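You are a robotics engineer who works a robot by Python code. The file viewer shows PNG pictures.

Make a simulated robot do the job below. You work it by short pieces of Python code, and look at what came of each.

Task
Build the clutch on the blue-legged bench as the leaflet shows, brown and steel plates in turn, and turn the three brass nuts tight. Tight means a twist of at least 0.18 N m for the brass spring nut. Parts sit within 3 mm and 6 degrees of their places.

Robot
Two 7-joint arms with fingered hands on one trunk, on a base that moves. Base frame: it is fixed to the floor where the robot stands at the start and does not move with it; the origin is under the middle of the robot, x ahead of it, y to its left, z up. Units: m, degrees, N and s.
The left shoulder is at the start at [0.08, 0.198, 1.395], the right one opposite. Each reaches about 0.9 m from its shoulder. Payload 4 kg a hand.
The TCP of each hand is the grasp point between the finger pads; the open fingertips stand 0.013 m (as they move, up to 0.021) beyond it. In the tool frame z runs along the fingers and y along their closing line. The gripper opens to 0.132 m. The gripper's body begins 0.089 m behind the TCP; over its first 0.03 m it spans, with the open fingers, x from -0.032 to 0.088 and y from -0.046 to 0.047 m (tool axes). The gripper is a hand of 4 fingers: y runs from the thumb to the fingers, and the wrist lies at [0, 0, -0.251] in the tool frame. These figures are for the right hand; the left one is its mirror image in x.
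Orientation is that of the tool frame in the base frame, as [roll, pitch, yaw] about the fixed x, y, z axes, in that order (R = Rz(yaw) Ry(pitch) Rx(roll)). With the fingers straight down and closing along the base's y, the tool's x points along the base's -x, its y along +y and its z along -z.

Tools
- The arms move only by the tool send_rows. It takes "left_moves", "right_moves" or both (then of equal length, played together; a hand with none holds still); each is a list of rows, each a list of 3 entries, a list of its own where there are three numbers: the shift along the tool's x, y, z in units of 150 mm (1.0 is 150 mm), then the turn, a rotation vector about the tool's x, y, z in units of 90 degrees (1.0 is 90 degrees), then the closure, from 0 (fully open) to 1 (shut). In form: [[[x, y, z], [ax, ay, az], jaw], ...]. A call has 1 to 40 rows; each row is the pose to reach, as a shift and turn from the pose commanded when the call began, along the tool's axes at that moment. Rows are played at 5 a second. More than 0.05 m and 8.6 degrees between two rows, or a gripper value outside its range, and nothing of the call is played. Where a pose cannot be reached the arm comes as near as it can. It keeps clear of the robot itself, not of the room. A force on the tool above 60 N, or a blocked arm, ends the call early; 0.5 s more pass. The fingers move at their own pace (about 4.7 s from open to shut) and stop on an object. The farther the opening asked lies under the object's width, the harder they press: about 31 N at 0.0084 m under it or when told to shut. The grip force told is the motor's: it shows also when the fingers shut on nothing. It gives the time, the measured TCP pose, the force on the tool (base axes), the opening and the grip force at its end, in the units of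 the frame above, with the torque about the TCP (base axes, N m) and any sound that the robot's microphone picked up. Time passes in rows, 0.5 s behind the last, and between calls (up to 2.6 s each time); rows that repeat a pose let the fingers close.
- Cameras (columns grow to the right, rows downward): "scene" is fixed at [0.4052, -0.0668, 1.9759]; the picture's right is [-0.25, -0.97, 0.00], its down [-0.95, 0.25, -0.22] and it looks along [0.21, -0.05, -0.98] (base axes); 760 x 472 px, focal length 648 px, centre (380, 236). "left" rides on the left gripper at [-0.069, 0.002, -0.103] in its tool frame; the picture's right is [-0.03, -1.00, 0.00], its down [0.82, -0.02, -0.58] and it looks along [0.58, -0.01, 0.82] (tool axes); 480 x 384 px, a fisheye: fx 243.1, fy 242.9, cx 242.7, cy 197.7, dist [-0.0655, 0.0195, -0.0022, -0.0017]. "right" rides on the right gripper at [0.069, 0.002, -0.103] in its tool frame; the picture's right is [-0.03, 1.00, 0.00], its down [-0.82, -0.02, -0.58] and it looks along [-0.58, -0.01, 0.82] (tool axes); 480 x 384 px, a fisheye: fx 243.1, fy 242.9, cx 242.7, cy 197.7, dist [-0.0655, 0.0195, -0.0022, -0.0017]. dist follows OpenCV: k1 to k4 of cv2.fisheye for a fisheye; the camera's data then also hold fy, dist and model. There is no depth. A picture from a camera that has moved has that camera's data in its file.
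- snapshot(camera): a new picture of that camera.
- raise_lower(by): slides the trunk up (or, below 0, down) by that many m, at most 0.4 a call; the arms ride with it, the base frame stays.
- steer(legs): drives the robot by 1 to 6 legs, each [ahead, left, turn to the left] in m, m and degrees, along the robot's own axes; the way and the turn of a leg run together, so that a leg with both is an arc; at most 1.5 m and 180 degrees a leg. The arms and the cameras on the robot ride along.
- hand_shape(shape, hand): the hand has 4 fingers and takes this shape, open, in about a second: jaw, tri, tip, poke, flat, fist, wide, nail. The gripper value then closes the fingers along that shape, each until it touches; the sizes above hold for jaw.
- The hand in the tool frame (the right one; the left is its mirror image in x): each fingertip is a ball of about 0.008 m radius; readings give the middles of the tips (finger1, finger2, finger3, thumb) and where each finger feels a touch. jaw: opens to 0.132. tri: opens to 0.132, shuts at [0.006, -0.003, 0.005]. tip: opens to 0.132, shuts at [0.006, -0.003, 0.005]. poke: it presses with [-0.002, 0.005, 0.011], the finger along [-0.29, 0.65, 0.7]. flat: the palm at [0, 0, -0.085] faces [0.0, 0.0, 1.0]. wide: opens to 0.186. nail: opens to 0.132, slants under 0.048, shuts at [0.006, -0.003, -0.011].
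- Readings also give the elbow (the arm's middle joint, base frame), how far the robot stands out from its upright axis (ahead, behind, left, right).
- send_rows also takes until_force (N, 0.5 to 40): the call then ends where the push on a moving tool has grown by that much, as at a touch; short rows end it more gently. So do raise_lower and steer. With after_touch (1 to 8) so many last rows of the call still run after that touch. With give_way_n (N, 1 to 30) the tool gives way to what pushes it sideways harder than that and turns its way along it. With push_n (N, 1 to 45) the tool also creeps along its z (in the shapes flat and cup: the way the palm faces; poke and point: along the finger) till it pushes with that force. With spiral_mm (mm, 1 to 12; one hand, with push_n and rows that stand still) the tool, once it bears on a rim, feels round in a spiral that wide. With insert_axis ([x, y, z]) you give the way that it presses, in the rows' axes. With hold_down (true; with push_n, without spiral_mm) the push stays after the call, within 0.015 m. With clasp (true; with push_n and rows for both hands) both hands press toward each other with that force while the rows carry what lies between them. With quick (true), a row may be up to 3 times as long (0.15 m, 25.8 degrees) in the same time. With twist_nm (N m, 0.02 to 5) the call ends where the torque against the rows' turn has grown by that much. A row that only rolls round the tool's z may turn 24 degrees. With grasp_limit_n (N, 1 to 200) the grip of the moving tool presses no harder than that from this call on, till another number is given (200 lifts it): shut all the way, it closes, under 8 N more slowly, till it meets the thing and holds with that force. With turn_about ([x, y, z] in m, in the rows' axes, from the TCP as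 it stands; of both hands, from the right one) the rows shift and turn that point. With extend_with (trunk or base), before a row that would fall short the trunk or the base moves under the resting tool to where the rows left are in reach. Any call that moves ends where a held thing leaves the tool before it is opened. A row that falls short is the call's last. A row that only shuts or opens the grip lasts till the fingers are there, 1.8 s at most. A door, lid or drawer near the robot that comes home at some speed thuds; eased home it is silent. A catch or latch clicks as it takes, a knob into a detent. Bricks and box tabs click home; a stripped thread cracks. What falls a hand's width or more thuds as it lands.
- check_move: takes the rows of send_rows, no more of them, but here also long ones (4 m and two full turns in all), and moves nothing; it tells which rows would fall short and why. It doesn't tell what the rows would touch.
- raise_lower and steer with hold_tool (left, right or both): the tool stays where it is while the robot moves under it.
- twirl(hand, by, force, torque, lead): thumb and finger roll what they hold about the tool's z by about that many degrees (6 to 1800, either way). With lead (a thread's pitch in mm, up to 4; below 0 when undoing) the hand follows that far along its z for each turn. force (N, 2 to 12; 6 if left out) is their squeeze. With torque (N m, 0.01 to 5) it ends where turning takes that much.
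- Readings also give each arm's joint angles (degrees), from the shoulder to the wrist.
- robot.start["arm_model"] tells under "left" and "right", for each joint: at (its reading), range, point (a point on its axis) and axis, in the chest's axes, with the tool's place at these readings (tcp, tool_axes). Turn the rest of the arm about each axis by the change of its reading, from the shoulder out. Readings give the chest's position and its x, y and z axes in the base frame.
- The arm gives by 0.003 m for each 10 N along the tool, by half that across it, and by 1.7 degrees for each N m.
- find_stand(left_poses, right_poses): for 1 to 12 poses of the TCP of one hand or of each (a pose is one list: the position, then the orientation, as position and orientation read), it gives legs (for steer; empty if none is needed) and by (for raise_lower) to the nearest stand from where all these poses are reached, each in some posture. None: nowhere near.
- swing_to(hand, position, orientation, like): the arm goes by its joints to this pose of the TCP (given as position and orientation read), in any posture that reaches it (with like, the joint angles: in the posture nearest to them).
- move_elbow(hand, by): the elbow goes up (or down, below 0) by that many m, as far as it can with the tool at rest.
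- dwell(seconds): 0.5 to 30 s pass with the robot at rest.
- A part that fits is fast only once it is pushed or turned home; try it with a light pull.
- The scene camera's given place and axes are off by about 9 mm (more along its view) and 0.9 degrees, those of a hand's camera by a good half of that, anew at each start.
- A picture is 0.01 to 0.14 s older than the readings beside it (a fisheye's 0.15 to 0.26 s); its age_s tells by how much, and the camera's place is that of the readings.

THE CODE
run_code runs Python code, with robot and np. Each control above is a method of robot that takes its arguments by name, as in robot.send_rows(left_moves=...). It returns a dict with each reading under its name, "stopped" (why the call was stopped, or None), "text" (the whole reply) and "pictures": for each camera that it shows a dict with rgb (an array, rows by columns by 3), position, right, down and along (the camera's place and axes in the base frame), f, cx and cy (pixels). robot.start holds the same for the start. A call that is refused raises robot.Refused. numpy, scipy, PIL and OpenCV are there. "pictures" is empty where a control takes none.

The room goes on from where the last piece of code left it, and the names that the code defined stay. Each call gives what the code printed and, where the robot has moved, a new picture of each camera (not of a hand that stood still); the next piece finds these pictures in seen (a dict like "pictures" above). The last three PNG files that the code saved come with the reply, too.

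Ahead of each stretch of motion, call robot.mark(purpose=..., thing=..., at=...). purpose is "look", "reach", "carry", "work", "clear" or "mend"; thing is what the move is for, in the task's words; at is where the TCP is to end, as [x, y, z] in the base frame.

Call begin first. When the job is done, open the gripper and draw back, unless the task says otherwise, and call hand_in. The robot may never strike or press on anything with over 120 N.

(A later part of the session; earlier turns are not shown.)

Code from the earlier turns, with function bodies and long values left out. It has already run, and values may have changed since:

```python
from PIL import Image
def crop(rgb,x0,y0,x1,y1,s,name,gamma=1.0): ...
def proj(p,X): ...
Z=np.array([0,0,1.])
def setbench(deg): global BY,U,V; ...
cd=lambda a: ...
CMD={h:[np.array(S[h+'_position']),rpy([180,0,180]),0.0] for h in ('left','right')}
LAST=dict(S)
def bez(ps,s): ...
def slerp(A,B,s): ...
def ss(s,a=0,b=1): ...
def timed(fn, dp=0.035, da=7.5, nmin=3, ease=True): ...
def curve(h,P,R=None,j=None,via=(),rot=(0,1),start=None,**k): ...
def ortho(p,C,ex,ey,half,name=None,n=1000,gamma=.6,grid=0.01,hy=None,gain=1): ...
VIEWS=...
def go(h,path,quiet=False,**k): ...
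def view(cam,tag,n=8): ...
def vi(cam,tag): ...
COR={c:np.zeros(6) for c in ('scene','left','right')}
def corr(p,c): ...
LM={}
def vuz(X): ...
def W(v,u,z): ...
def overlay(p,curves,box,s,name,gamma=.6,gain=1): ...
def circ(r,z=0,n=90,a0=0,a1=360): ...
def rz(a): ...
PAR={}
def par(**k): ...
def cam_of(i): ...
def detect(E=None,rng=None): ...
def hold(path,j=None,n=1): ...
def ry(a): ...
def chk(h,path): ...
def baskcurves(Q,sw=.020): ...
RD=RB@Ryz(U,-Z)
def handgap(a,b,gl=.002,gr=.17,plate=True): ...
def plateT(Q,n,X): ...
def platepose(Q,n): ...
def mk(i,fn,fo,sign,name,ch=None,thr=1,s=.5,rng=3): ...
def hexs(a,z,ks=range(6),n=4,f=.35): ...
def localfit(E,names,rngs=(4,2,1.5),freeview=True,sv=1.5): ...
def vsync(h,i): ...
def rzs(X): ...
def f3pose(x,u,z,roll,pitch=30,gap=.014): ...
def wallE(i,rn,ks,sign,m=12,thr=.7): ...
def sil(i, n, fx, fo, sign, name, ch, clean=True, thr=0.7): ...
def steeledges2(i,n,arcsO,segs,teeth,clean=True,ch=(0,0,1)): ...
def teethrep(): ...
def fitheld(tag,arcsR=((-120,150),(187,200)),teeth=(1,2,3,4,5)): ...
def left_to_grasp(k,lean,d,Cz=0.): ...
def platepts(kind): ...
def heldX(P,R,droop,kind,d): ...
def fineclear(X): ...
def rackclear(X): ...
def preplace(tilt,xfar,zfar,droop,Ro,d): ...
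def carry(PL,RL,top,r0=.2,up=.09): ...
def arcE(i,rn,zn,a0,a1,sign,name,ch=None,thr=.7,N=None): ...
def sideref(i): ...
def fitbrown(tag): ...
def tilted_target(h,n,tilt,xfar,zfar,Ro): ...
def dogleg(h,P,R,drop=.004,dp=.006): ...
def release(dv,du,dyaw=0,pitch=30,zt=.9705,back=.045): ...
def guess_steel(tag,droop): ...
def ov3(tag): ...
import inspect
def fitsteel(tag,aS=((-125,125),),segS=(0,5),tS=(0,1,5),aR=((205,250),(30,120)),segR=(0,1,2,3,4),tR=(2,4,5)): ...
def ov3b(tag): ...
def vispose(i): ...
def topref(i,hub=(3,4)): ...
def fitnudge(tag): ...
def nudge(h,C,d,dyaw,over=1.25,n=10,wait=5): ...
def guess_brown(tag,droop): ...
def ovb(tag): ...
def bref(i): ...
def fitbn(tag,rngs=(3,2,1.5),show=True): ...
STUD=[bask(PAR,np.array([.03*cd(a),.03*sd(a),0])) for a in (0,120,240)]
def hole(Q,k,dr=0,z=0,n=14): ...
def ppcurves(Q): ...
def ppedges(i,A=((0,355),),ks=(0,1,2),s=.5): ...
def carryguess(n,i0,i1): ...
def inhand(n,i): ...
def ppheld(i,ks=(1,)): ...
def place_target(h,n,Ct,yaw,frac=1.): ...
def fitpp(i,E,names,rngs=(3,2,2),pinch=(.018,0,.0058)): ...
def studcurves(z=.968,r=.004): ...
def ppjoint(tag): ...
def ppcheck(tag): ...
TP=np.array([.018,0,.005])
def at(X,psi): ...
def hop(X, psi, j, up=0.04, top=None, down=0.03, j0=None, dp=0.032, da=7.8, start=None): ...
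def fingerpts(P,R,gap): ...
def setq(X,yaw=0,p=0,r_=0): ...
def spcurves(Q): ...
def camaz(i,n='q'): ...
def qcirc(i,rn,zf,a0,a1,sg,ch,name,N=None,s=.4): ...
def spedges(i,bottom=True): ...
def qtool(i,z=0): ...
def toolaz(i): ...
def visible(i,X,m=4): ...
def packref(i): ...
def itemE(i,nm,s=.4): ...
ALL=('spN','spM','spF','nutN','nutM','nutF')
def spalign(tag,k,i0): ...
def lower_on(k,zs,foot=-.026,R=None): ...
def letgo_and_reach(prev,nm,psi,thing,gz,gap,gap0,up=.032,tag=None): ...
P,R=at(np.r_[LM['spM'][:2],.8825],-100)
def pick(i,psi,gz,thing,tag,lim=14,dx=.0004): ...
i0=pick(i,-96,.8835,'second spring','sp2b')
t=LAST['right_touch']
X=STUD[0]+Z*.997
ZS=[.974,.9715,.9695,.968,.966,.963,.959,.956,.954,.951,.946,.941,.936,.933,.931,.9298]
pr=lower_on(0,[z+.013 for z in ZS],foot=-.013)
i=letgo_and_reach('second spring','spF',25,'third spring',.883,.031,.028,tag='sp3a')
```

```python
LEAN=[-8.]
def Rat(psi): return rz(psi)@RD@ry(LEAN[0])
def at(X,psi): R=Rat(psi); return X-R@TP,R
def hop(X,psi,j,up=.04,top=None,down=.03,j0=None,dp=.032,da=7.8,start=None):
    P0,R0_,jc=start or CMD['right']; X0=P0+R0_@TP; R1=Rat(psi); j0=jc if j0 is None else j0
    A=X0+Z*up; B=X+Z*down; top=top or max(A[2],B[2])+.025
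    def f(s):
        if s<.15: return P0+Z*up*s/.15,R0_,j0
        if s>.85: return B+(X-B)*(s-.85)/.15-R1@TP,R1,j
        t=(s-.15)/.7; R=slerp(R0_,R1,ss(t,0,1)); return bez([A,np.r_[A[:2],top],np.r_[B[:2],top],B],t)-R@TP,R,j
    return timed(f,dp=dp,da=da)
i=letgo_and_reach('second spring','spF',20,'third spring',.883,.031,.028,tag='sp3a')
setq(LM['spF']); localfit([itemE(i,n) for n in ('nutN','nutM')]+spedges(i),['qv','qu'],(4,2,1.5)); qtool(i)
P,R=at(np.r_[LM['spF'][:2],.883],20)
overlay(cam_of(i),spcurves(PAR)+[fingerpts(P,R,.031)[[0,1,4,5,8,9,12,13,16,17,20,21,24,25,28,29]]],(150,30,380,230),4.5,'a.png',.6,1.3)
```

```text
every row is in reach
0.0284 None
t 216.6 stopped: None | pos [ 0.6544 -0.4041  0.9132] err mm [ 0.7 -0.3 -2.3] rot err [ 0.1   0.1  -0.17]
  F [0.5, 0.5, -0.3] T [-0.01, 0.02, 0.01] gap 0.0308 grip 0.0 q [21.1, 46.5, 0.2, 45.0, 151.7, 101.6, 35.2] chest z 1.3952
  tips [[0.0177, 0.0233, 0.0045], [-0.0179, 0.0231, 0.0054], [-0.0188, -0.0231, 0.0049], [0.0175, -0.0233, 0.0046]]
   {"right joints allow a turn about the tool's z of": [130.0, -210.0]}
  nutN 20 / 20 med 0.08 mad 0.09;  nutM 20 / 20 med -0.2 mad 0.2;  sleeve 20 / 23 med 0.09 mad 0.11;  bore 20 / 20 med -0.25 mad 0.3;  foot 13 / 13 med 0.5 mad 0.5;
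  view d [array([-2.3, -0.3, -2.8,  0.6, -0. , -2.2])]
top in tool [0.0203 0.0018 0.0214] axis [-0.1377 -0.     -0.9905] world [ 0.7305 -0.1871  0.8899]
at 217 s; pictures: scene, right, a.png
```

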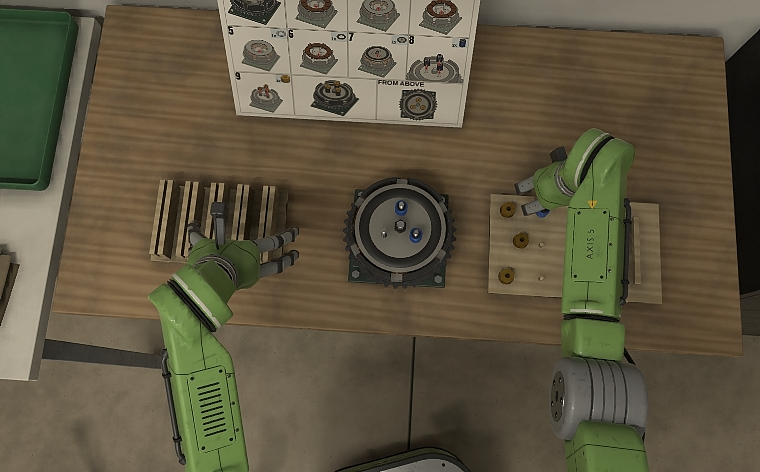

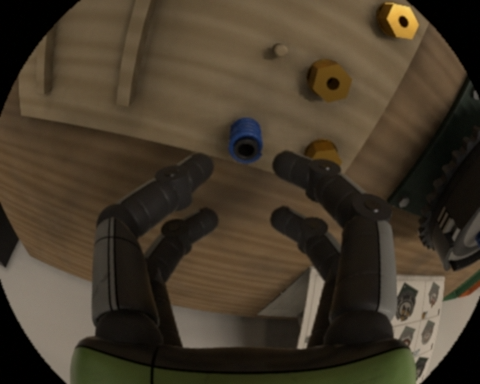

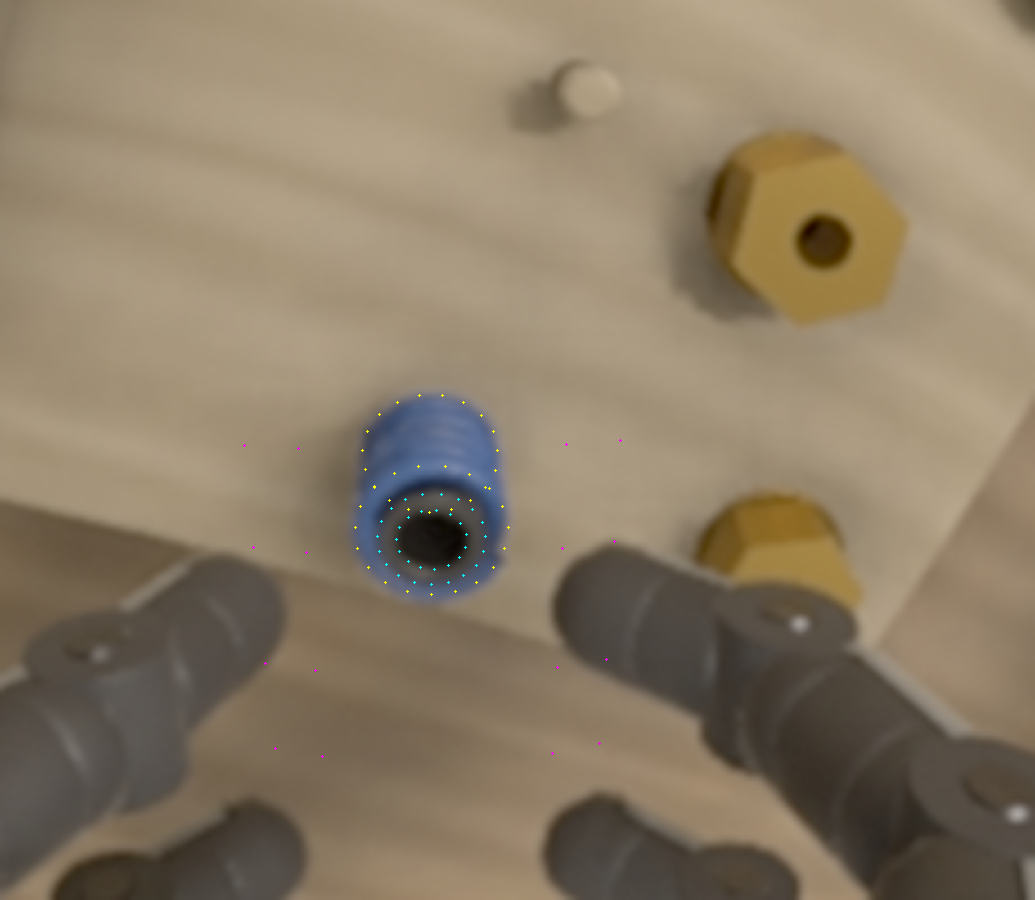

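```python
i0=pick(i,20,.8825,'third spring','sp3b',dx=0)
localfit([itemE(i0,n) for n in ('nutN','nutM')]+spedges(i0),['qv','qu'],(4,2,1.5)); qtool(i0)
overlay(cam_of(i0),spcurves(PAR),(180,100,310,230),7,'b.png',.6,1.3)
t=LAST['right_touch']; assert t[0] and t[3] and abs(t[0][0]-.018)<.003
vsync('right',i0); X=STUD[1]+Z*.997; pr=hop(X,92,1.,up=.03,down=.012,top=1.045,dp=.028); assert chk('right',pr+[(*at(STUD[1]+Z*.95,92),1.)])['text'].startswith('every')
print([fineclear(np.vstack([fingerpts(p,R,.015),p+R@TP-Z*.023])) for p,R,j in pr],handgap(CMD['left'],pr[-1],.132,.02,False))
robot.mark(purpose='carry',thing='third spring',at=[float(x) for x in at(STUD[1]+Z*.95,92)[0]])
r=go('right',pr); view('right','sp3c'); i=spalign('sp3c',1,i0)
```

```text
t 219.8 stopped: None | pos [ 0.6547 -0.403   0.8899] err mm [ 1.4  1.1 -0.1] rot err [ 0.1   0.1  -0.17]
  F [0.4, 0.6, 0.3] T [0.02, -0.05, 0.02] gap 0.0118 grip 13.6 q [21.0, 48.8, -2.8, 40.9, 154.6, 95.1, 37.9] chest z 1.3952
  tips [[0.0179, 0.0161, 0.0037], [-0.0182, 0.005, 0.0038], [-0.0177, -0.0052, 0.0043], [0.0182, -0.0152, 0.0039]]
   {'left_mean force': [-0.15, 0.01, 0.03], 'right_mean force': [0.02, -0.4, 0.04], 'right_touch': [[0.0185, 0.0097, 0.0037], None, None, [0.0182, -0.01, 0.0042]], "right joints allow a turn about the tool's z of": [130.0, -210.0]}
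  nutN 16 / 20 med 0.07 mad 0.13;  nutM 20 / 20 med -0.29 mad 0.29;  sleeve 2 / 23 med -0.78 mad 0.78;  bore 11 / 20 med 0.01 mad 0.38;  foot 2 / 13 med 0.35 mad 0.66;
  view d [array([-1.6, -1.3,  0. ,  0.4,  0.4, -2.6])]
top in tool [ 0.0208 -0.0023 -0.0027] axis [-0.1364 -0.0021 -0.9907] world [ 0.7289 -0.1897  0.8899]
every row is in reach
[(172, 109), (172, 110), (169, 113), (160, 114), (147, 111), (133, 100), (119, 87), (104, 78), (87, 73), (70, 66), (57, 66), (47, 71), (36, 83), (36, 89), (23, 75), (8, 60), (2, 54)] 87
t 224.3 stopped: None | pos [ 0.6532 -0.1014  1.0065] err mm [-1.6  0.5  2. ] rot err [ 0.48 -0.14  0.02]
  F [-0.3, 0.1, -0.3] T [0.0, 0.03, 0.03] gap 0.0118 grip 14.1 q [-6.2, 37.9, 17.4, 53.3, 139.3, 132.7, -24.3] chest z 1.3933
  tips [[0.0179, 0.0161, 0.0037], [-0.0182, 0.005, 0.0038], [-0.0177, -0.0052, 0.0043], [0.0182, -0.0152, 0.0039]]
   {'right_touch': [[0.0183, 0.0097, 0.0038], None, None, [0.0178, -0.0103, 0.0054]], "right joints allow a turn about the tool's z of": [190.0, -150.0]}
  Pa 59 / 61 med -0.01 mad 0.1;  Pb 22 / 22 med 0.21 mad 0.21;  Pb 22 / 22 med 0.0 mad 0.01;  wo 9 / 9 med -0.1 mad 0.1;  wo 7 / 7 med -0.49 mad 0.49;  wo 9 / 9 med -0.11 mad 0.19;  wo 9 / 9 med 0.4 mad 0.4;
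  view d [array([ 0.9,  1.2, -0.5,  0.5,  0.4,  0.1])]
  sleeve 2 / 23 med -0.52 mad 0.71;  bore 11 / 20 med 0.01 mad 0.32;  foot 1 / 13 med 0.23 mad 0.23;
  view d []
top in tool [ 0.0216 -0.002  -0.0029] axis [-0.1281  0.0039 -0.9918] world [0.6542 0.0859 1.0064]
foot-stud [ -0.41  -3.08 980.38] top-stud [  -0.49   -3.59 1006.38]
at 224 s; pictures: scene, right, b.png, a.png
```

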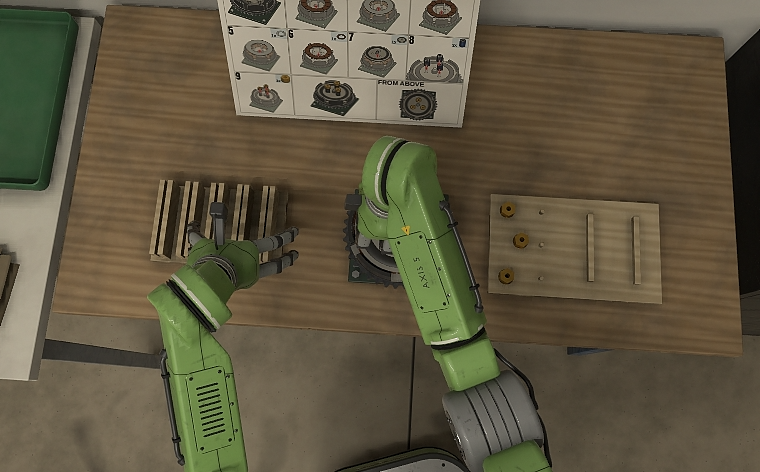

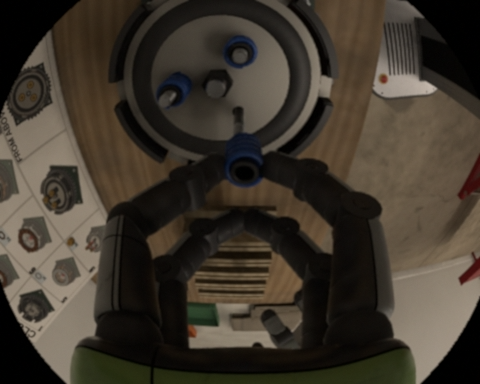

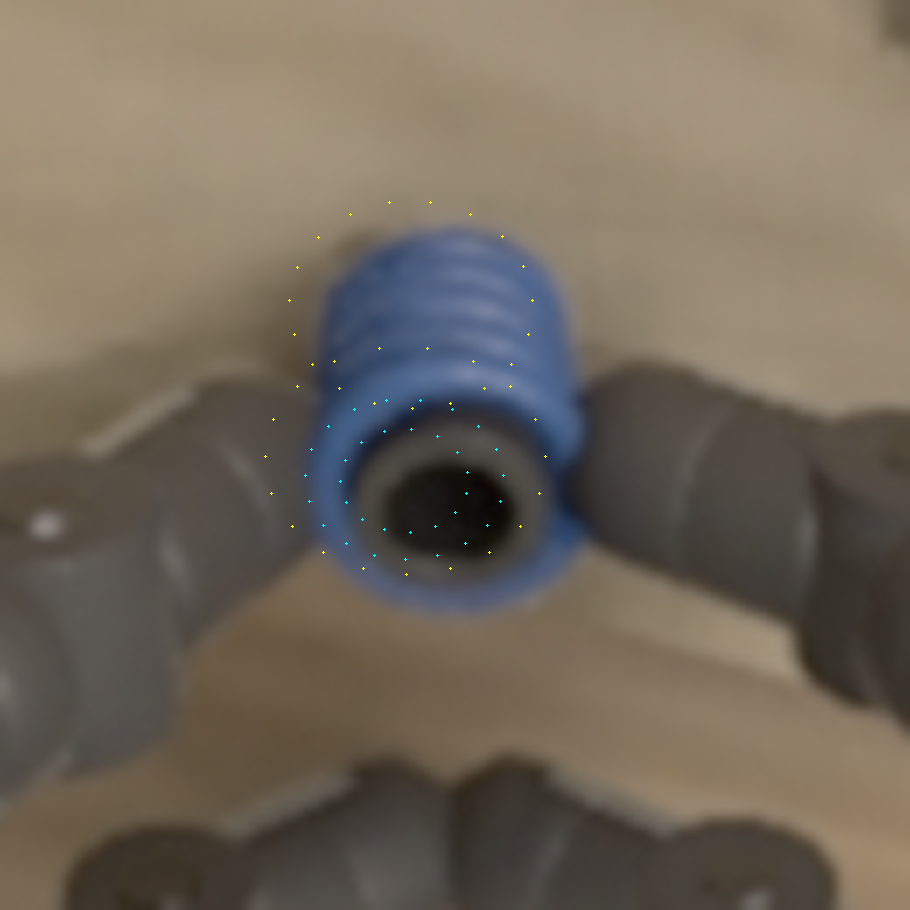

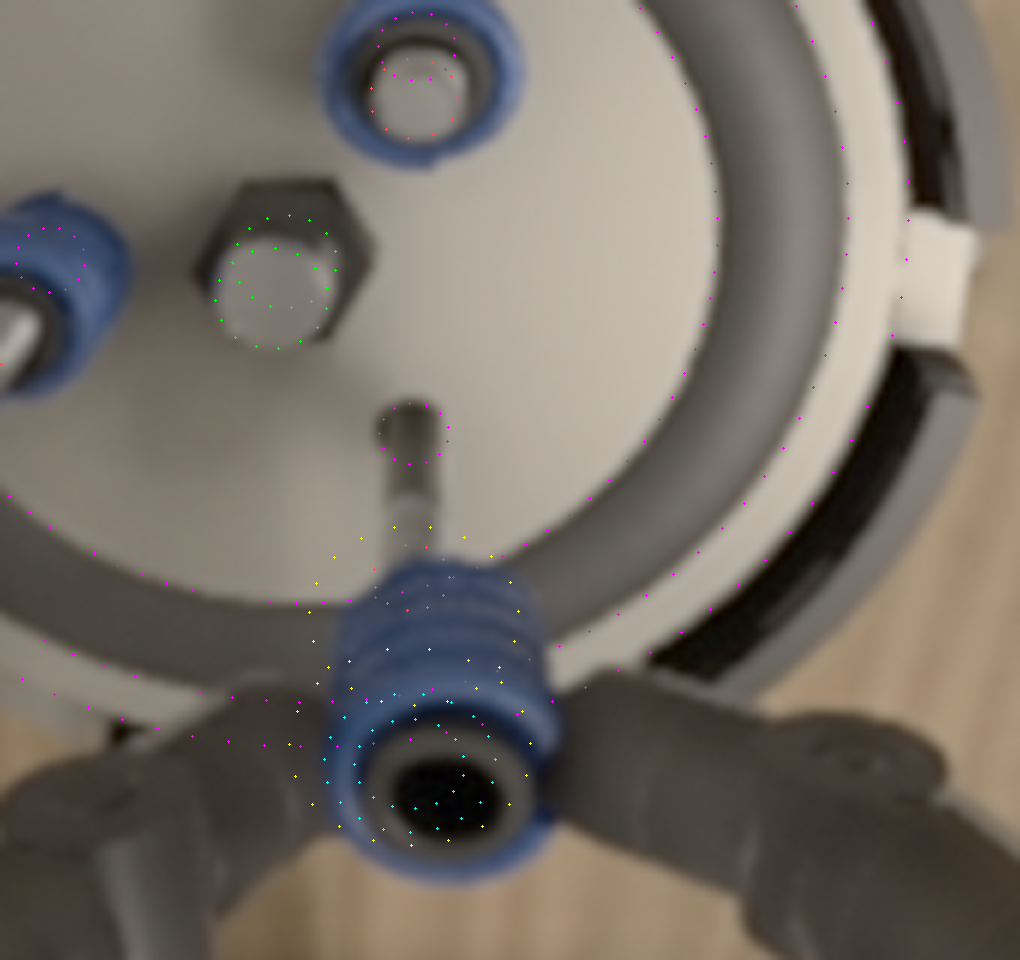

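```python
def heldinit(i0,z,refs,x=.0175):
    localfit([itemE(i0,n) for n in refs],[],(5,3,1.5)) if refs else None
    P,R=vispose(i0); X=P+R@np.array([x+.0005,0,.005]); setq(np.r_[X[:2],z],PAR['qyaw'])
i0=vi('right','sp3b'); heldinit(i0,PAR['zsp'],('nutN','nutM'))
localfit(spedges(i0),['qv','qu'],(4,2,1.5),freeview=False); qtool(i0)
i=spalign('sp3c',1,i0)
```

```text
nutN 16 / 20 med 0.09 mad 0.1;  nutM 20 / 20 med -0.29 mad 0.29;
  view d [array([-1.6, -1.3, -0. ,  0.3,  0.4, -2.2])]
  sleeve 20 / 23 med -0.18 mad 0.19;  bore 20 / 20 med -0.32 mad 0.32;  foot 13 / 13 med 0.59 mad 0.68;
  view d []
top in tool [ 0.0181  0.0008 -0.0024] axis [-0.1365 -0.0019 -0.9906] world [ 0.7305 -0.1859  0.8899]
  Pa 59 / 61 med -0.01 mad 0.1;  Pb 22 / 22 med 0.21 mad 0.21;  Pb 22 / 22 med -0.01 mad 0.01;  wo 9 / 9 med -0.1 mad 0.1;  wo 7 / 7 med -0.49 mad 0.49;  wo 9 / 9 med -0.1 mad 0.2;  wo 9 / 9 med 0.39 mad 0.39;
  view d [array([ 0.9,  1.2, -0.5,  0.4,  0.5,  0.1])]
  sleeve 20 / 23 med -0.2 mad 0.29;  bore 20 / 20 med -0.15 mad 0.25;  foot 12 / 13 med 0.21 mad 0.25;
  view d []
top in tool [ 0.0182  0.0009 -0.0025] axis [-0.1109 -0.0028 -0.9938] world [0.6512 0.0892 1.0065]
foot-stud [ -3.62   0.67 980.54] top-stud [  -3.51   -0.28 1006.53]
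at 224 s; pictures: a.png
```

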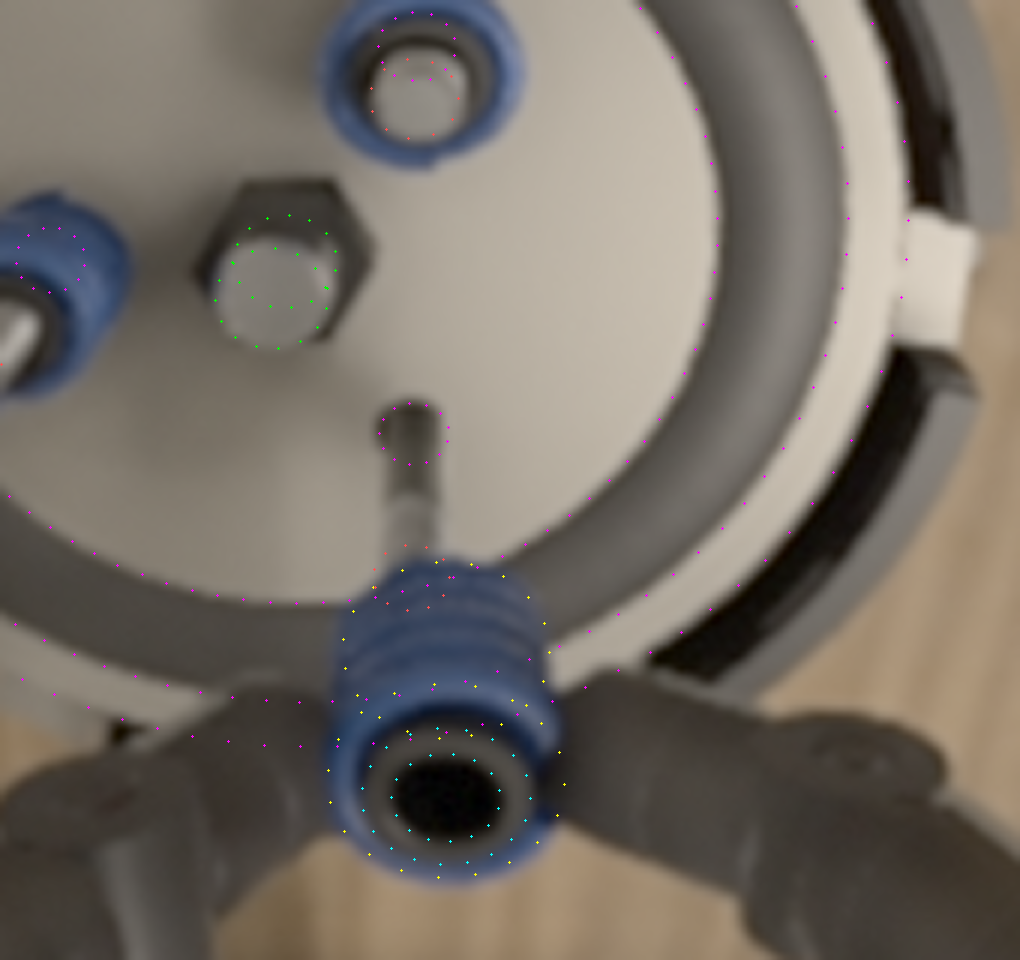

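```python
vsync('right',i); pr=lower_on(1,[z+.02 for z in [.9795,.977]+ZS],foot=-.006); pr=[(p-V*.0003,R,j) for p,R,j in pr]
robot.mark(purpose='carry',thing='third spring',at=[float(x) for x in pr[-1][0]])
r=go('right',pr,until_force=4); view('right','sp3d'); i0=i; i=vi('right','sp3d'); localfit(packref(i),[],(4,2,1.5),sv=2); carryguess('q',i0,i); qtool(i)
overlay(cam_of(i),spcurves(PAR)+[studcurves()],(110,10,370,230),4,'a.png',.6,1.3)
```

```text
t 228.2 stopped: None | pos [ 0.6565 -0.1013  0.9564] err mm [ 0.9 -0.2  0.4] rot err [ 0.02 -0.01 -0.01]
  F [-0.2, 1.8, 2.7] T [0.01, 0.02, 0.0] gap 0.0113 grip 14.3 q [-6.1, 39.8, 10.5, 50.6, 146.8, 120.4, -17.8] chest z 1.3933
  tips [[0.0181, 0.0158, 0.0054], [-0.0182, 0.005, 0.0038], [-0.0177, -0.0052, 0.0043], [0.0183, -0.0147, 0.0042]]
   {'right_touch': [[0.0174, 0.0105, 0.0055], None, None, [0.0179, -0.0084, 0.0039]], "right joints allow a turn about the tool's z of": [190.0, -160.0]}
  Pa 40 / 43 med 0.0 mad 0.1;  Pb 14 / 14 med 0.1 mad 0.1;  Pb 17 / 17 med 0.0 mad 0.09;  wo 5 / 5 med -0.49 mad 0.49;  wo 6 / 9 med -0.4 mad 0.4;  wo 9 / 9 med 0.41 mad 0.41;
  view d [array([-0.3,  0.6, -0.8,  1.1,  1. ,  0.9])]
top in tool [ 0.0182  0.0009 -0.0025] axis [-0.1109 -0.0028 -0.9938] world [0.6543 0.0897 0.9565]
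at 228 s; pictures: scene, right, a.png
```

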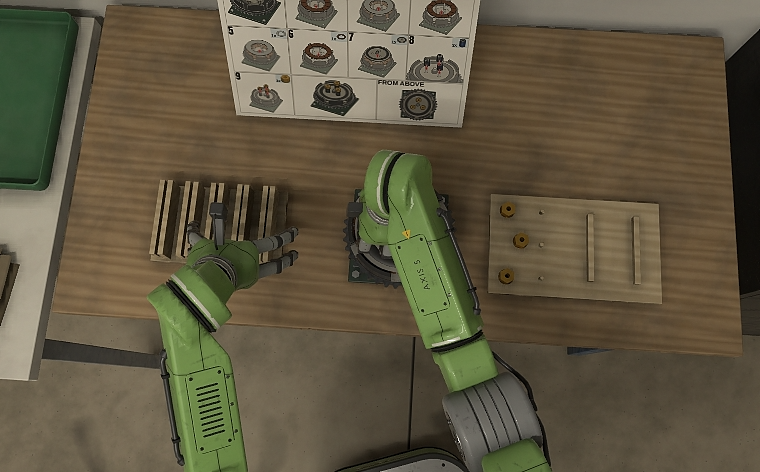

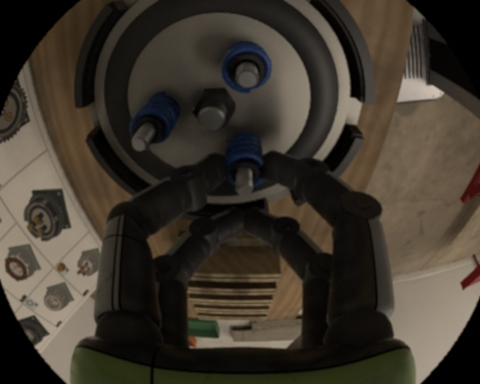

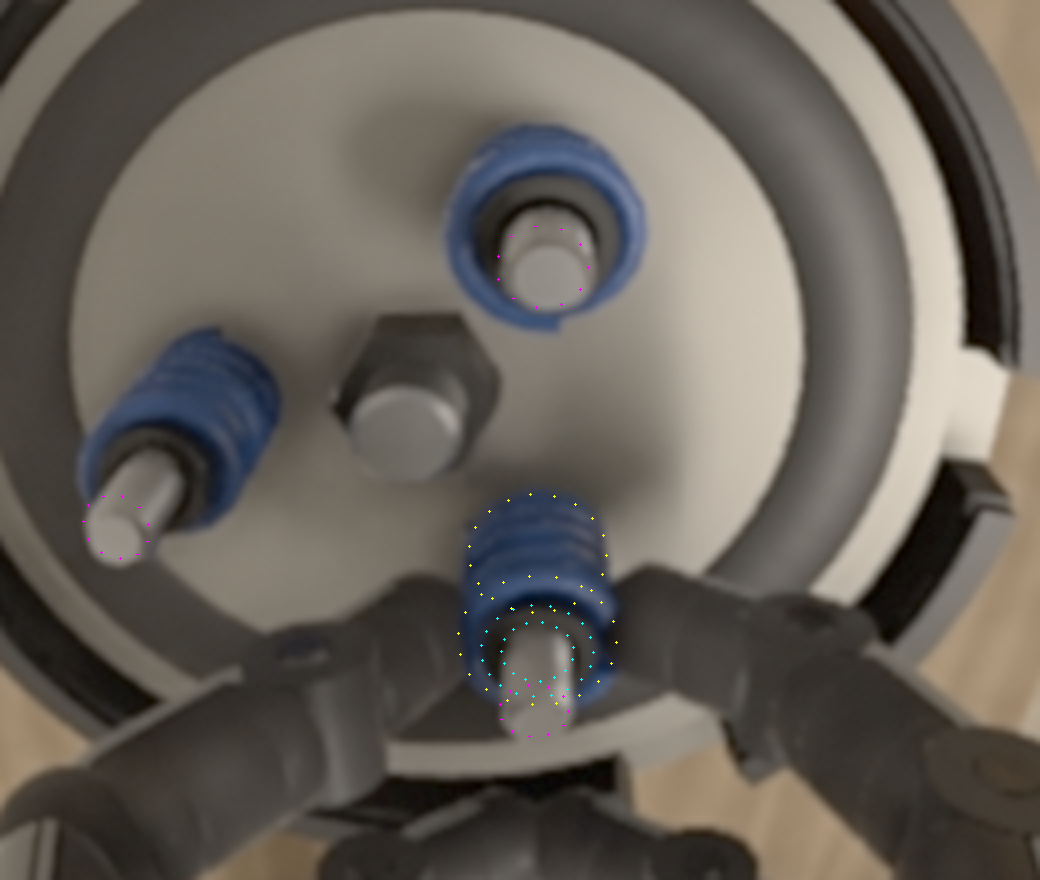

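```python
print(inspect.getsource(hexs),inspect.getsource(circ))
par(Na=(.011,.001),Nf=(.013,.001),Nh=(.012,.002))
def flats(a,z,ks=range(6),m=4): return np.vstack([np.c_[np.full(m,a),np.linspace(-.004,.004,m),np.full(m,z)]@rz(60*k).T for k in ks])
def nutcurves(Q): return [plateT(Q,'q',np.vstack([circ(Q['Nb'],0,16),flats(Q['Na'],0)])),plateT(Q,'q',circ(Q['Nf'],-Q['Nh'],30))]
def nutedges(i,skip=(),bore=True,flange=True):
    a=camaz(i); E=[qcirc(i,'Nb',lambda Q:0,0,345,1,None,'bore')] if bore else []
    for k in range(6):
        if k in skip: continue
        E.append(mk(i,lambda Q,k=k:plateT(Q,'q',flats(Q['Na'],0,(k,))),lambda Q,k=k:plateT(Q,'q',flats(Q['Na']+.001,0,(k,))),-1,'f%d'%k,(1,0,-1) if cd(60*k-a)<.3 else (1,0,0),.8,.5))
    if flange: E.append(qcirc(i,'Nf',lambda Q:-Q['Nh'],a-50,a+50,-1,(1,0,-1),'flange',s=.6))
    return E
NY={}; ims=[]
for nm,y0,t in (('nutN',35,'sp1b'),('nutM',45,'sp1b'),('nutF',30,'sp2b')):
    ii=vi('right',t); best=None
    for y in range(0,60,6):
        setq(LM[nm],y); E=nutedges(ii,flange=False,bore=False); detect(E,1.); sc=sum(e['m'].sum() for e in E)
        if best is None or sc>best[0]: best=(sc,y)
    setq(LM[nm],best[1]); localfit(nutedges(ii),['qv','qu','qyaw','Na','Nh','Nb'],(2,1.5),freeview=False); NY[nm]=PAR['qyaw']; print(nm,PAR['qyaw'],PAR['Na'],PAR['Nh'],PAR['Nb'],PAR['qv'],PAR['qu'])
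    u,v=proj(cam_of(ii),LM[nm][None])[0].round().astype(int); overlay(cam_of(ii),nutcurves(PAR),(u-35,max(v-35,0),u+35,max(v-35,0)+70),6,'a.png',.6,1.3); ims.append(np.array(Image.open('a.png')))
Image.fromarray(np.hstack(ims)).save('a.png')
```

```text
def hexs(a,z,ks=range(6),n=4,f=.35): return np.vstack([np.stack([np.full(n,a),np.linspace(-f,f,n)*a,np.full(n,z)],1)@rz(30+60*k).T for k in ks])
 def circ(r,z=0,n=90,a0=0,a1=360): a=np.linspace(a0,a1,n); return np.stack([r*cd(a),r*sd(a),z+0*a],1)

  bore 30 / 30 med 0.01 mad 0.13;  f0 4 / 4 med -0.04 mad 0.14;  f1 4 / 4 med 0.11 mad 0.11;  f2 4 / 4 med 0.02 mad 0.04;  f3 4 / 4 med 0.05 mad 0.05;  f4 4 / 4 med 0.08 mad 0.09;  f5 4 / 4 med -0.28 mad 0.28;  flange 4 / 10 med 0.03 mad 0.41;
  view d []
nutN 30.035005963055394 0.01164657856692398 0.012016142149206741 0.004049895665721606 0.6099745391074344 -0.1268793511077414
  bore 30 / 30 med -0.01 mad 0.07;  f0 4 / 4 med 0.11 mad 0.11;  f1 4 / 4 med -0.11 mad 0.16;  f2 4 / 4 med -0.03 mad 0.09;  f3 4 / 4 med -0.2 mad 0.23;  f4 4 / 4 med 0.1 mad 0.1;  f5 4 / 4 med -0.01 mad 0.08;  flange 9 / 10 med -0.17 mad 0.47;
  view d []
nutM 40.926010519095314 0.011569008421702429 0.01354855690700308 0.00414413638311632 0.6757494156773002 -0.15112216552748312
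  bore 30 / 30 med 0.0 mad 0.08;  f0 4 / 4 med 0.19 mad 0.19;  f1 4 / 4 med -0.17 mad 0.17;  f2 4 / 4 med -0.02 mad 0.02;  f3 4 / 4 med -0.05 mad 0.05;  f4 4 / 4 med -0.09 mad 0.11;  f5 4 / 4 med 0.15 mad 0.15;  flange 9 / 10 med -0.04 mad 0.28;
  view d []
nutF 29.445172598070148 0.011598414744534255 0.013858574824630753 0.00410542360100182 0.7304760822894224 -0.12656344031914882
at 228 s; pictures: a.png
```

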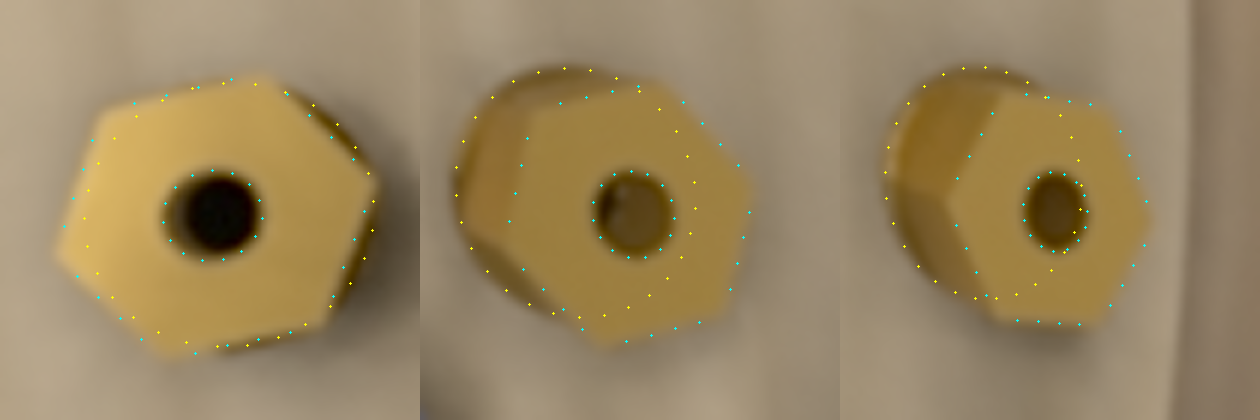

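```python
LEAN[0]=0.; PAR.update(Na=.0116,Nh=.0135,Nb=.0041)
i=letgo_and_reach('third spring','nutN',180,'first brass nut',.871,.033,.028,tag='n1a')
def nutfit(i,refs=(),skip=(),names=('qv','qu','qyaw'),rngs=(4,2,1.5)):
    if refs: localfit([itemE(i,n) for n in refs],[],(5,3,1.5))
    localfit(nutedges(i,skip=range(6),flange=False),['qv','qu'],(6,3),freeview=False)
    localfit(nutedges(i,skip),list(names),rngs,freeview=False); qtool(i); print('yaw',PAR['qyaw'])
setq(LM['nutN'],NY['nutN']); nutfit(i,('nutM','nutN'))
overlay(cam_of(i),nutcurves(PAR),(150,30,380,230),4.5,'a.png',.6,1.3)
crop(cam_of(vi('left','n1a'))['rgb'],380,70,480,220,7,'c.png',.6)
```

```text
every row is in reach
0.0293 None
t 233.3 stopped: None | pos [ 0.5249 -0.3056  0.8989] err mm [ 1.6 -1.1 -2.1] rot err [-0.22 -0.03  0.02]
  F [0.8, 0.7, -0.5] T [0.01, 0.0, 0.0] gap 0.0335 grip 0.0 q [13.7, 1.8, 42.2, 57.1, 135.4, 125.9, -130.3] chest z 1.3924
  tips [[0.0182, 0.0245, 0.0049], [-0.0187, 0.0239, 0.0051], [-0.0179, -0.0236, 0.0056], [0.0188, -0.0236, 0.0054]]
   {"right joints allow a turn about the tool's z of": [310.0, -40.0]}
  nutM 20 / 20 med -0.2 mad 0.28;  nutN 8 / 20 med 0.11 mad 0.67;
  view d [array([-0.2,  2.6, -5.2, -0.3, -0.5,  0.3])]
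  bore 13 / 30 med -0.22 mad 0.46;
  view d []
  bore 11 / 30 med 0.02 mad 0.4;  f0 0 / 4;  f1 0 / 4;  f2 0 / 4;  f3 2 / 4 med -0.35 mad 0.35;  f4 1 / 4 med -0.49 mad 0.49;  f5 1 / 4 med 0.99 mad 0.99;  flange 1 / 10 med -0.61 mad 0.61;
  view d []
top in tool [ 0.0172 -0.0013  0.0307] axis [ 0.0003  0.002  -1.    ] world [ 0.6103 -0.127   0.8741]
yaw 29.840137337925867
at 233 s; pictures: scene, right, a.png, c.png
```

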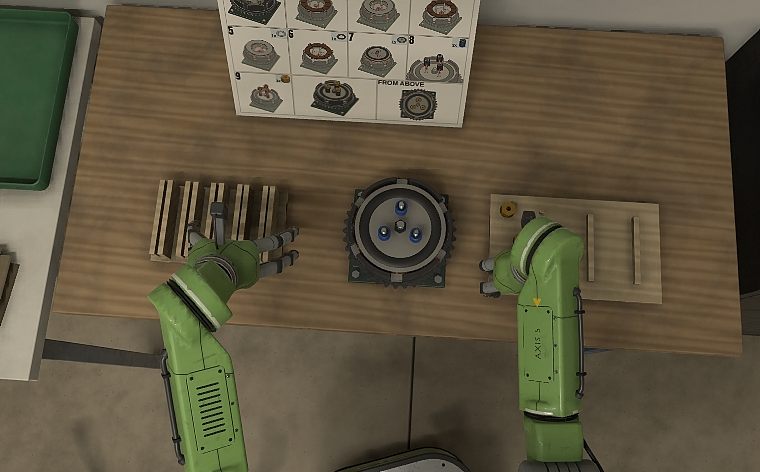

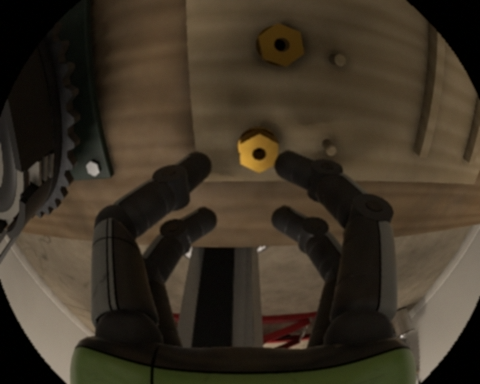

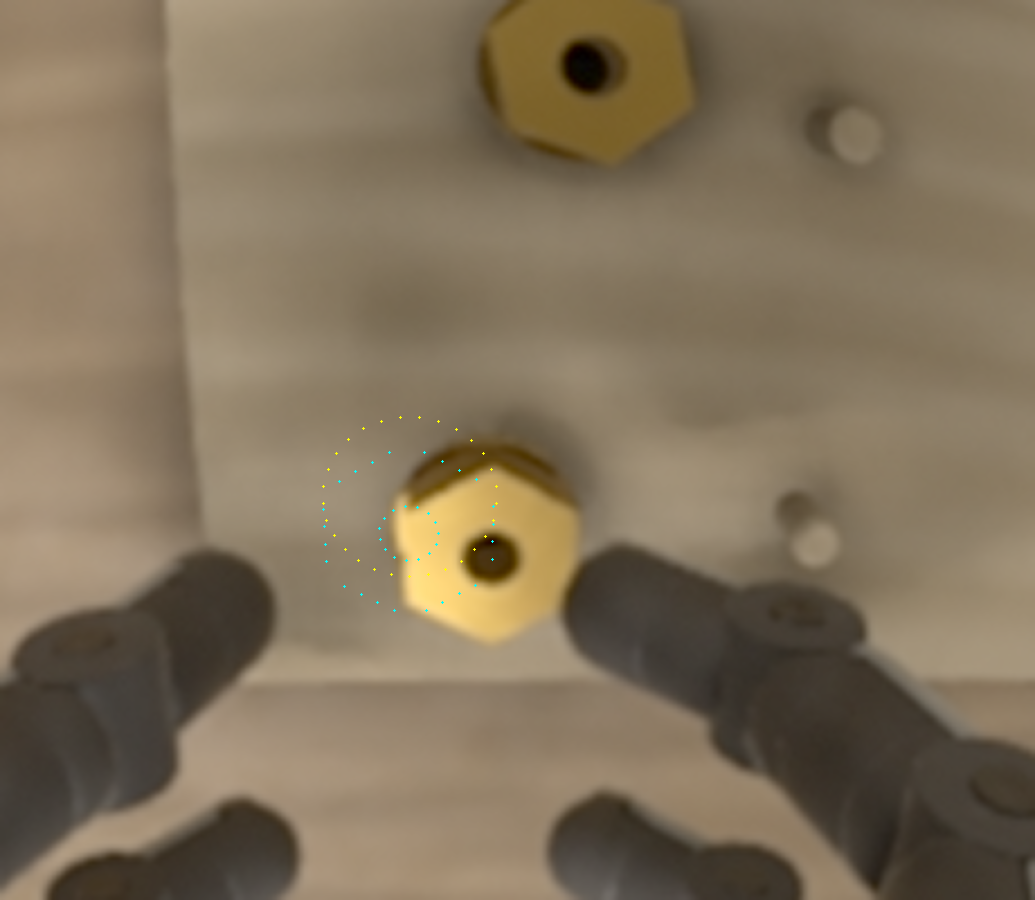

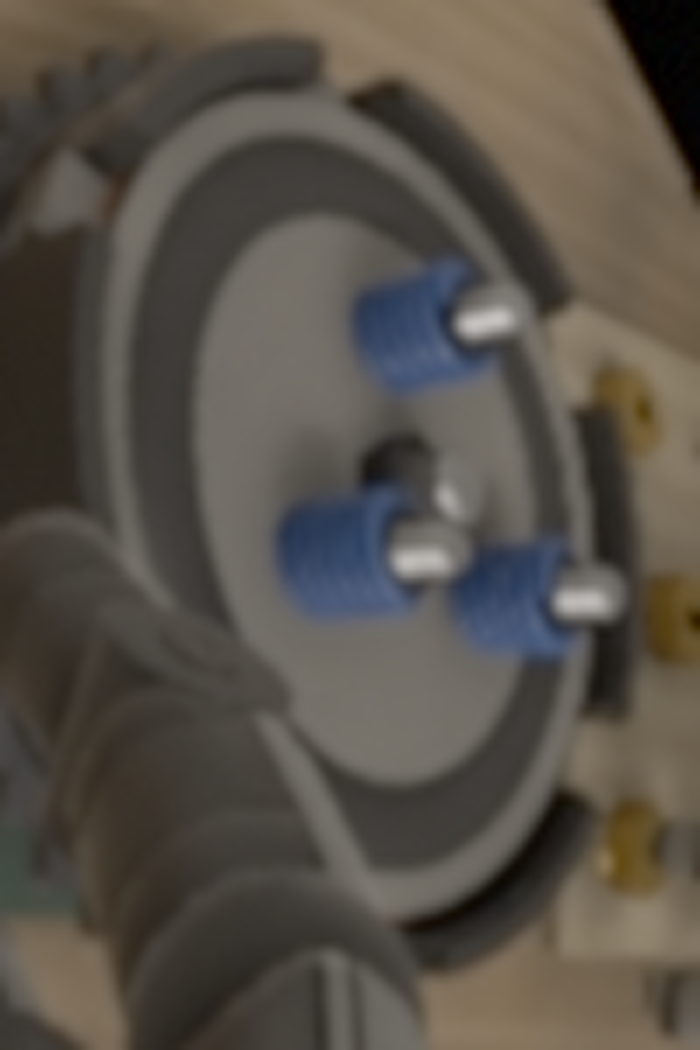

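```python
i=vi('right','n1a'); VIEWS[i]['d']=np.zeros(6); VIEWS[i]['c']=corr(VIEWS[i]['p'],COR['right'])
pegs=np.vstack([W(v,-.1866,.8715)+circ(.0035,0,12) for v in (.61,.67,.7305)]); nuts=np.vstack([LM[n]+circ(.004,0,12) for n in ALL[3:]])
overlay(cam_of(i),[pegs,nuts]+baskcurves(PAR)[:1],(0,0,480,260),2.5,'a.png',.6,1.3)
ims=[]
for t in ('sp3a','n1a'):
    overlay(cam_of(vi('left',t)),[nuts],(450,115,480,215),9,'c.png',.6,1.5); ims.append(np.array(Image.open('c.png')))
Image.fromarray(np.hstack(ims)).save('c.png')
print(r['text']); print([np.round(vuz(p+R@TP),3) for p,R,j in hop(np.r_[LM['nutN'][:2],.896],180,0,up=.032,down=.012,start=(*vispose(vi('right','sp3d')),0))])
```

```text
time_s: 228.2
left_position: [0.6715, 0.0938, 1.0302]
left_orientation: [179.9, 29.7, 161.8]
left_ft_force: [-0.1, -0.4, 0.0]
left_ft_torque: [-0.02, 0.0, -0.01]
left_finger_gap: 0.1301
left_gripper_force: 0.0
left_shape: jaw
left_fingertips: [[-0.0178, 0.0737, 0.0052], [0.0183, 0.0738, 0.0042], [0.0178, -0.0739, 0.0051], [-0.0188, -0.0739, 0.0048]]
left_joint angles: [-7.9, 5.0, 53.8, 53.2, 154.6, 99.1, -130.1]
left_elbow: [0.2537, 0.1728, 1.1674]
right_position: [0.6565, -0.1013, 0.9564]
right_orientation: [-180.0, 8.5, -106.0]
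right_ft_force: [-0.2, 1.8, 2.7]
right_ft_torque: [0.01, 0.02, 0.0]
right_finger_gap: 0.0113
right_gripper_force: 14.3
right_shape: tip
right_fingertips: [[0.0181, 0.0158, 0.0054], [-0.0182, 0.005, 0.0038], [-0.0177, -0.0052, 0.0043], [0.0183, -0.0147, 0.0042]]
right_touch: [[0.0174, 0.0105, 0.0055], -, -, [0.0179, -0.0084, 0.0039]]
right_joint angles: [-6.1, 39.8, 10.5, 50.6, 146.8, 120.4, -17.8]
right_elbow: [0.3384, -0.1701, 1.1849]
right joints allow a turn about the tool's z of: [190.0, -160.0]
trunk travel left (down, up): [-0.805, 0.035]
robot x, y, heading: [0.0002, 0.0029, -0.1]
stands out: [0.725, 0.275, 0.275, 0.275]
chest position: [0.0044, 0.0003, 1.3933]
chest axes: [[1.0, 0.0, -0.003], [0.0, 1.0, -0.0003], [0.003, 0.0003, 1.0]]
[array([0.655, 0.091, 0.959]), array([0.655, 0.091, 0.981]), array([0.651, 0.073, 0.992]), array([0.648, 0.055, 0.994]), array([0.644, 0.036, 0.995]), array([0.64 , 0.018, 0.995]), array([ 0.636, -0.   ,  0.993]), array([ 0.632, -0.019,  0.991]), array([ 0.629, -0.037,  0.987]), array([ 0.625, -0.056,  0.982]), array([ 0.621, -0.074,  0.974]), array([ 0.617, -0.093,  0.964]), array([ 0.613, -0.111,  0.949]), array([ 0.61 , -0.125,  0.923]), array([ 0.61 , -0.127,  0.903]), array([ 0.61 , -0.127,  0.896])]
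at 233 s; pictures: a.png, c.png
```

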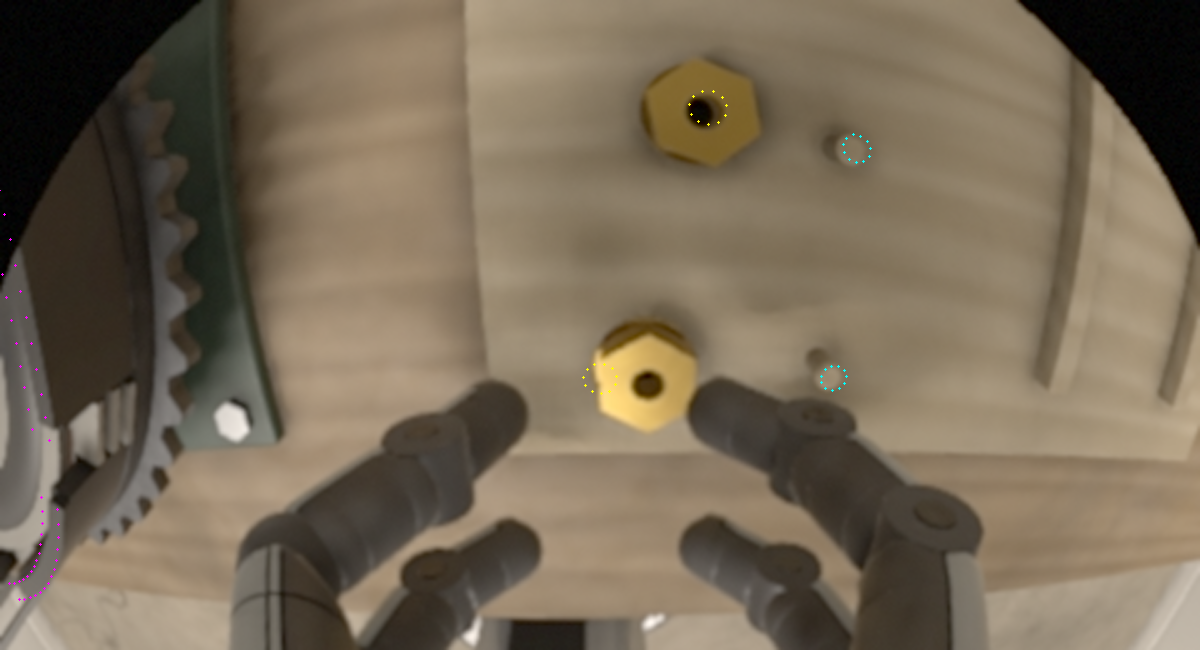

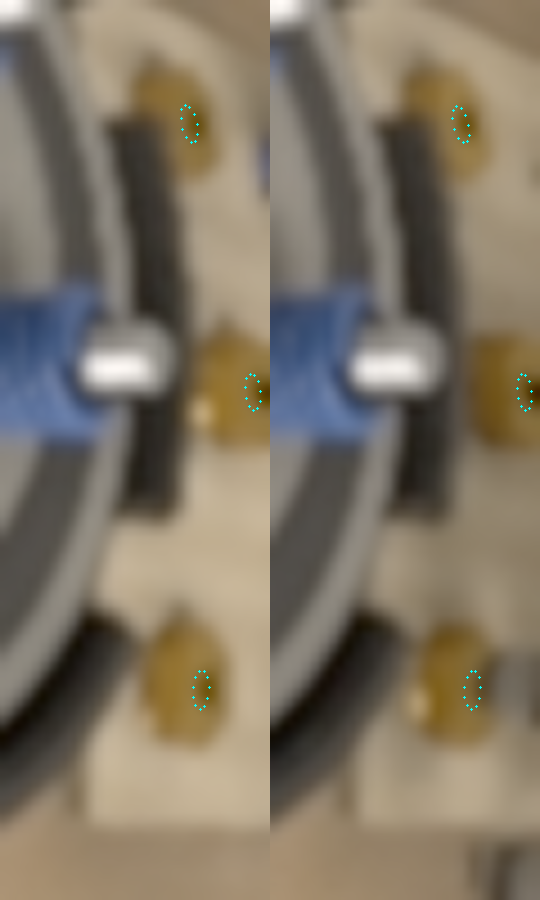

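```python
view('left','n1a2'); view('right','n1a2')
ims=[ortho(cam_of(vi(c,t)),LM['nutN'],-U,V,.035,None,n=350,gain=1.5) for c,t in (('right','sp3a'),('right','sp3b'),('scene','sp3a'),('right','n1a'))]
ims2=[ortho(cam_of(vi(c,t)),LM['nutN'],-U,V,.035,None,n=350,gain=1.5) for c,t in (('left','sp3a'),('left','n1a'),('left','n1a2'),('right','n1a2'))]
Image.fromarray(np.vstack([np.hstack(ims),np.hstack(ims2)])).save('a.png')
print(LAST['text'])
```

```text
time_s: 233.3
left_position: [0.6719, 0.0931, 1.0299]
left_orientation: [179.8, 29.7, 161.8]
left_ft_force: [0.9, -0.2, 0.3]
left_ft_torque: [0.06, 0.03, -0.02]
left_finger_gap: 0.1301
left_gripper_force: 0.1
left_shape: jaw
left_fingertips: [[-0.0178, 0.0737, 0.0052], [0.0183, 0.0738, 0.0042], [0.0178, -0.0739, 0.0051], [-0.0188, -0.0739, 0.0048]]
left_joint angles: [-7.9, 5.2, 53.6, 53.0, 154.7, 99.0, -130.1]
left_elbow: [0.255, 0.1712, 1.1708]
right_position: [0.5249, -0.3056, 0.8989]
right_orientation: [179.8, -0.1, -17.9]
right_ft_force: [0.8, 0.7, -0.5]
right_ft_torque: [0.01, 0.0, 0.0]
right_finger_gap: 0.0335
right_gripper_force: 0.0
right_shape: tip
right_fingertips: [[0.0182, 0.0245, 0.0049], [-0.0187, 0.0239, 0.0051], [-0.0179, -0.0236, 0.0056], [0.0188, -0.0236, 0.0054]]
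right_joint angles: [13.7, 1.8, 42.2, 57.1, 135.4, 125.9, -130.3]
right_elbow: [0.2224, -0.2334, 1.1302]
right joints allow a turn about the tool's z of: [310.0, -40.0]
trunk travel left (down, up): [-0.805, 0.035]
robot x, y, heading: [0.0002, 0.0029, -0.1]
stands out: [0.725, 0.275, 0.275, 0.374]
chest position: [0.0036, -0.0006, 1.3924]
chest axes: [[1.0, 0.0, -0.0028], [0.0, 1.0, 0.0004], [0.0028, -0.0004, 1.0]]
at 233 s; pictures: a.png
```

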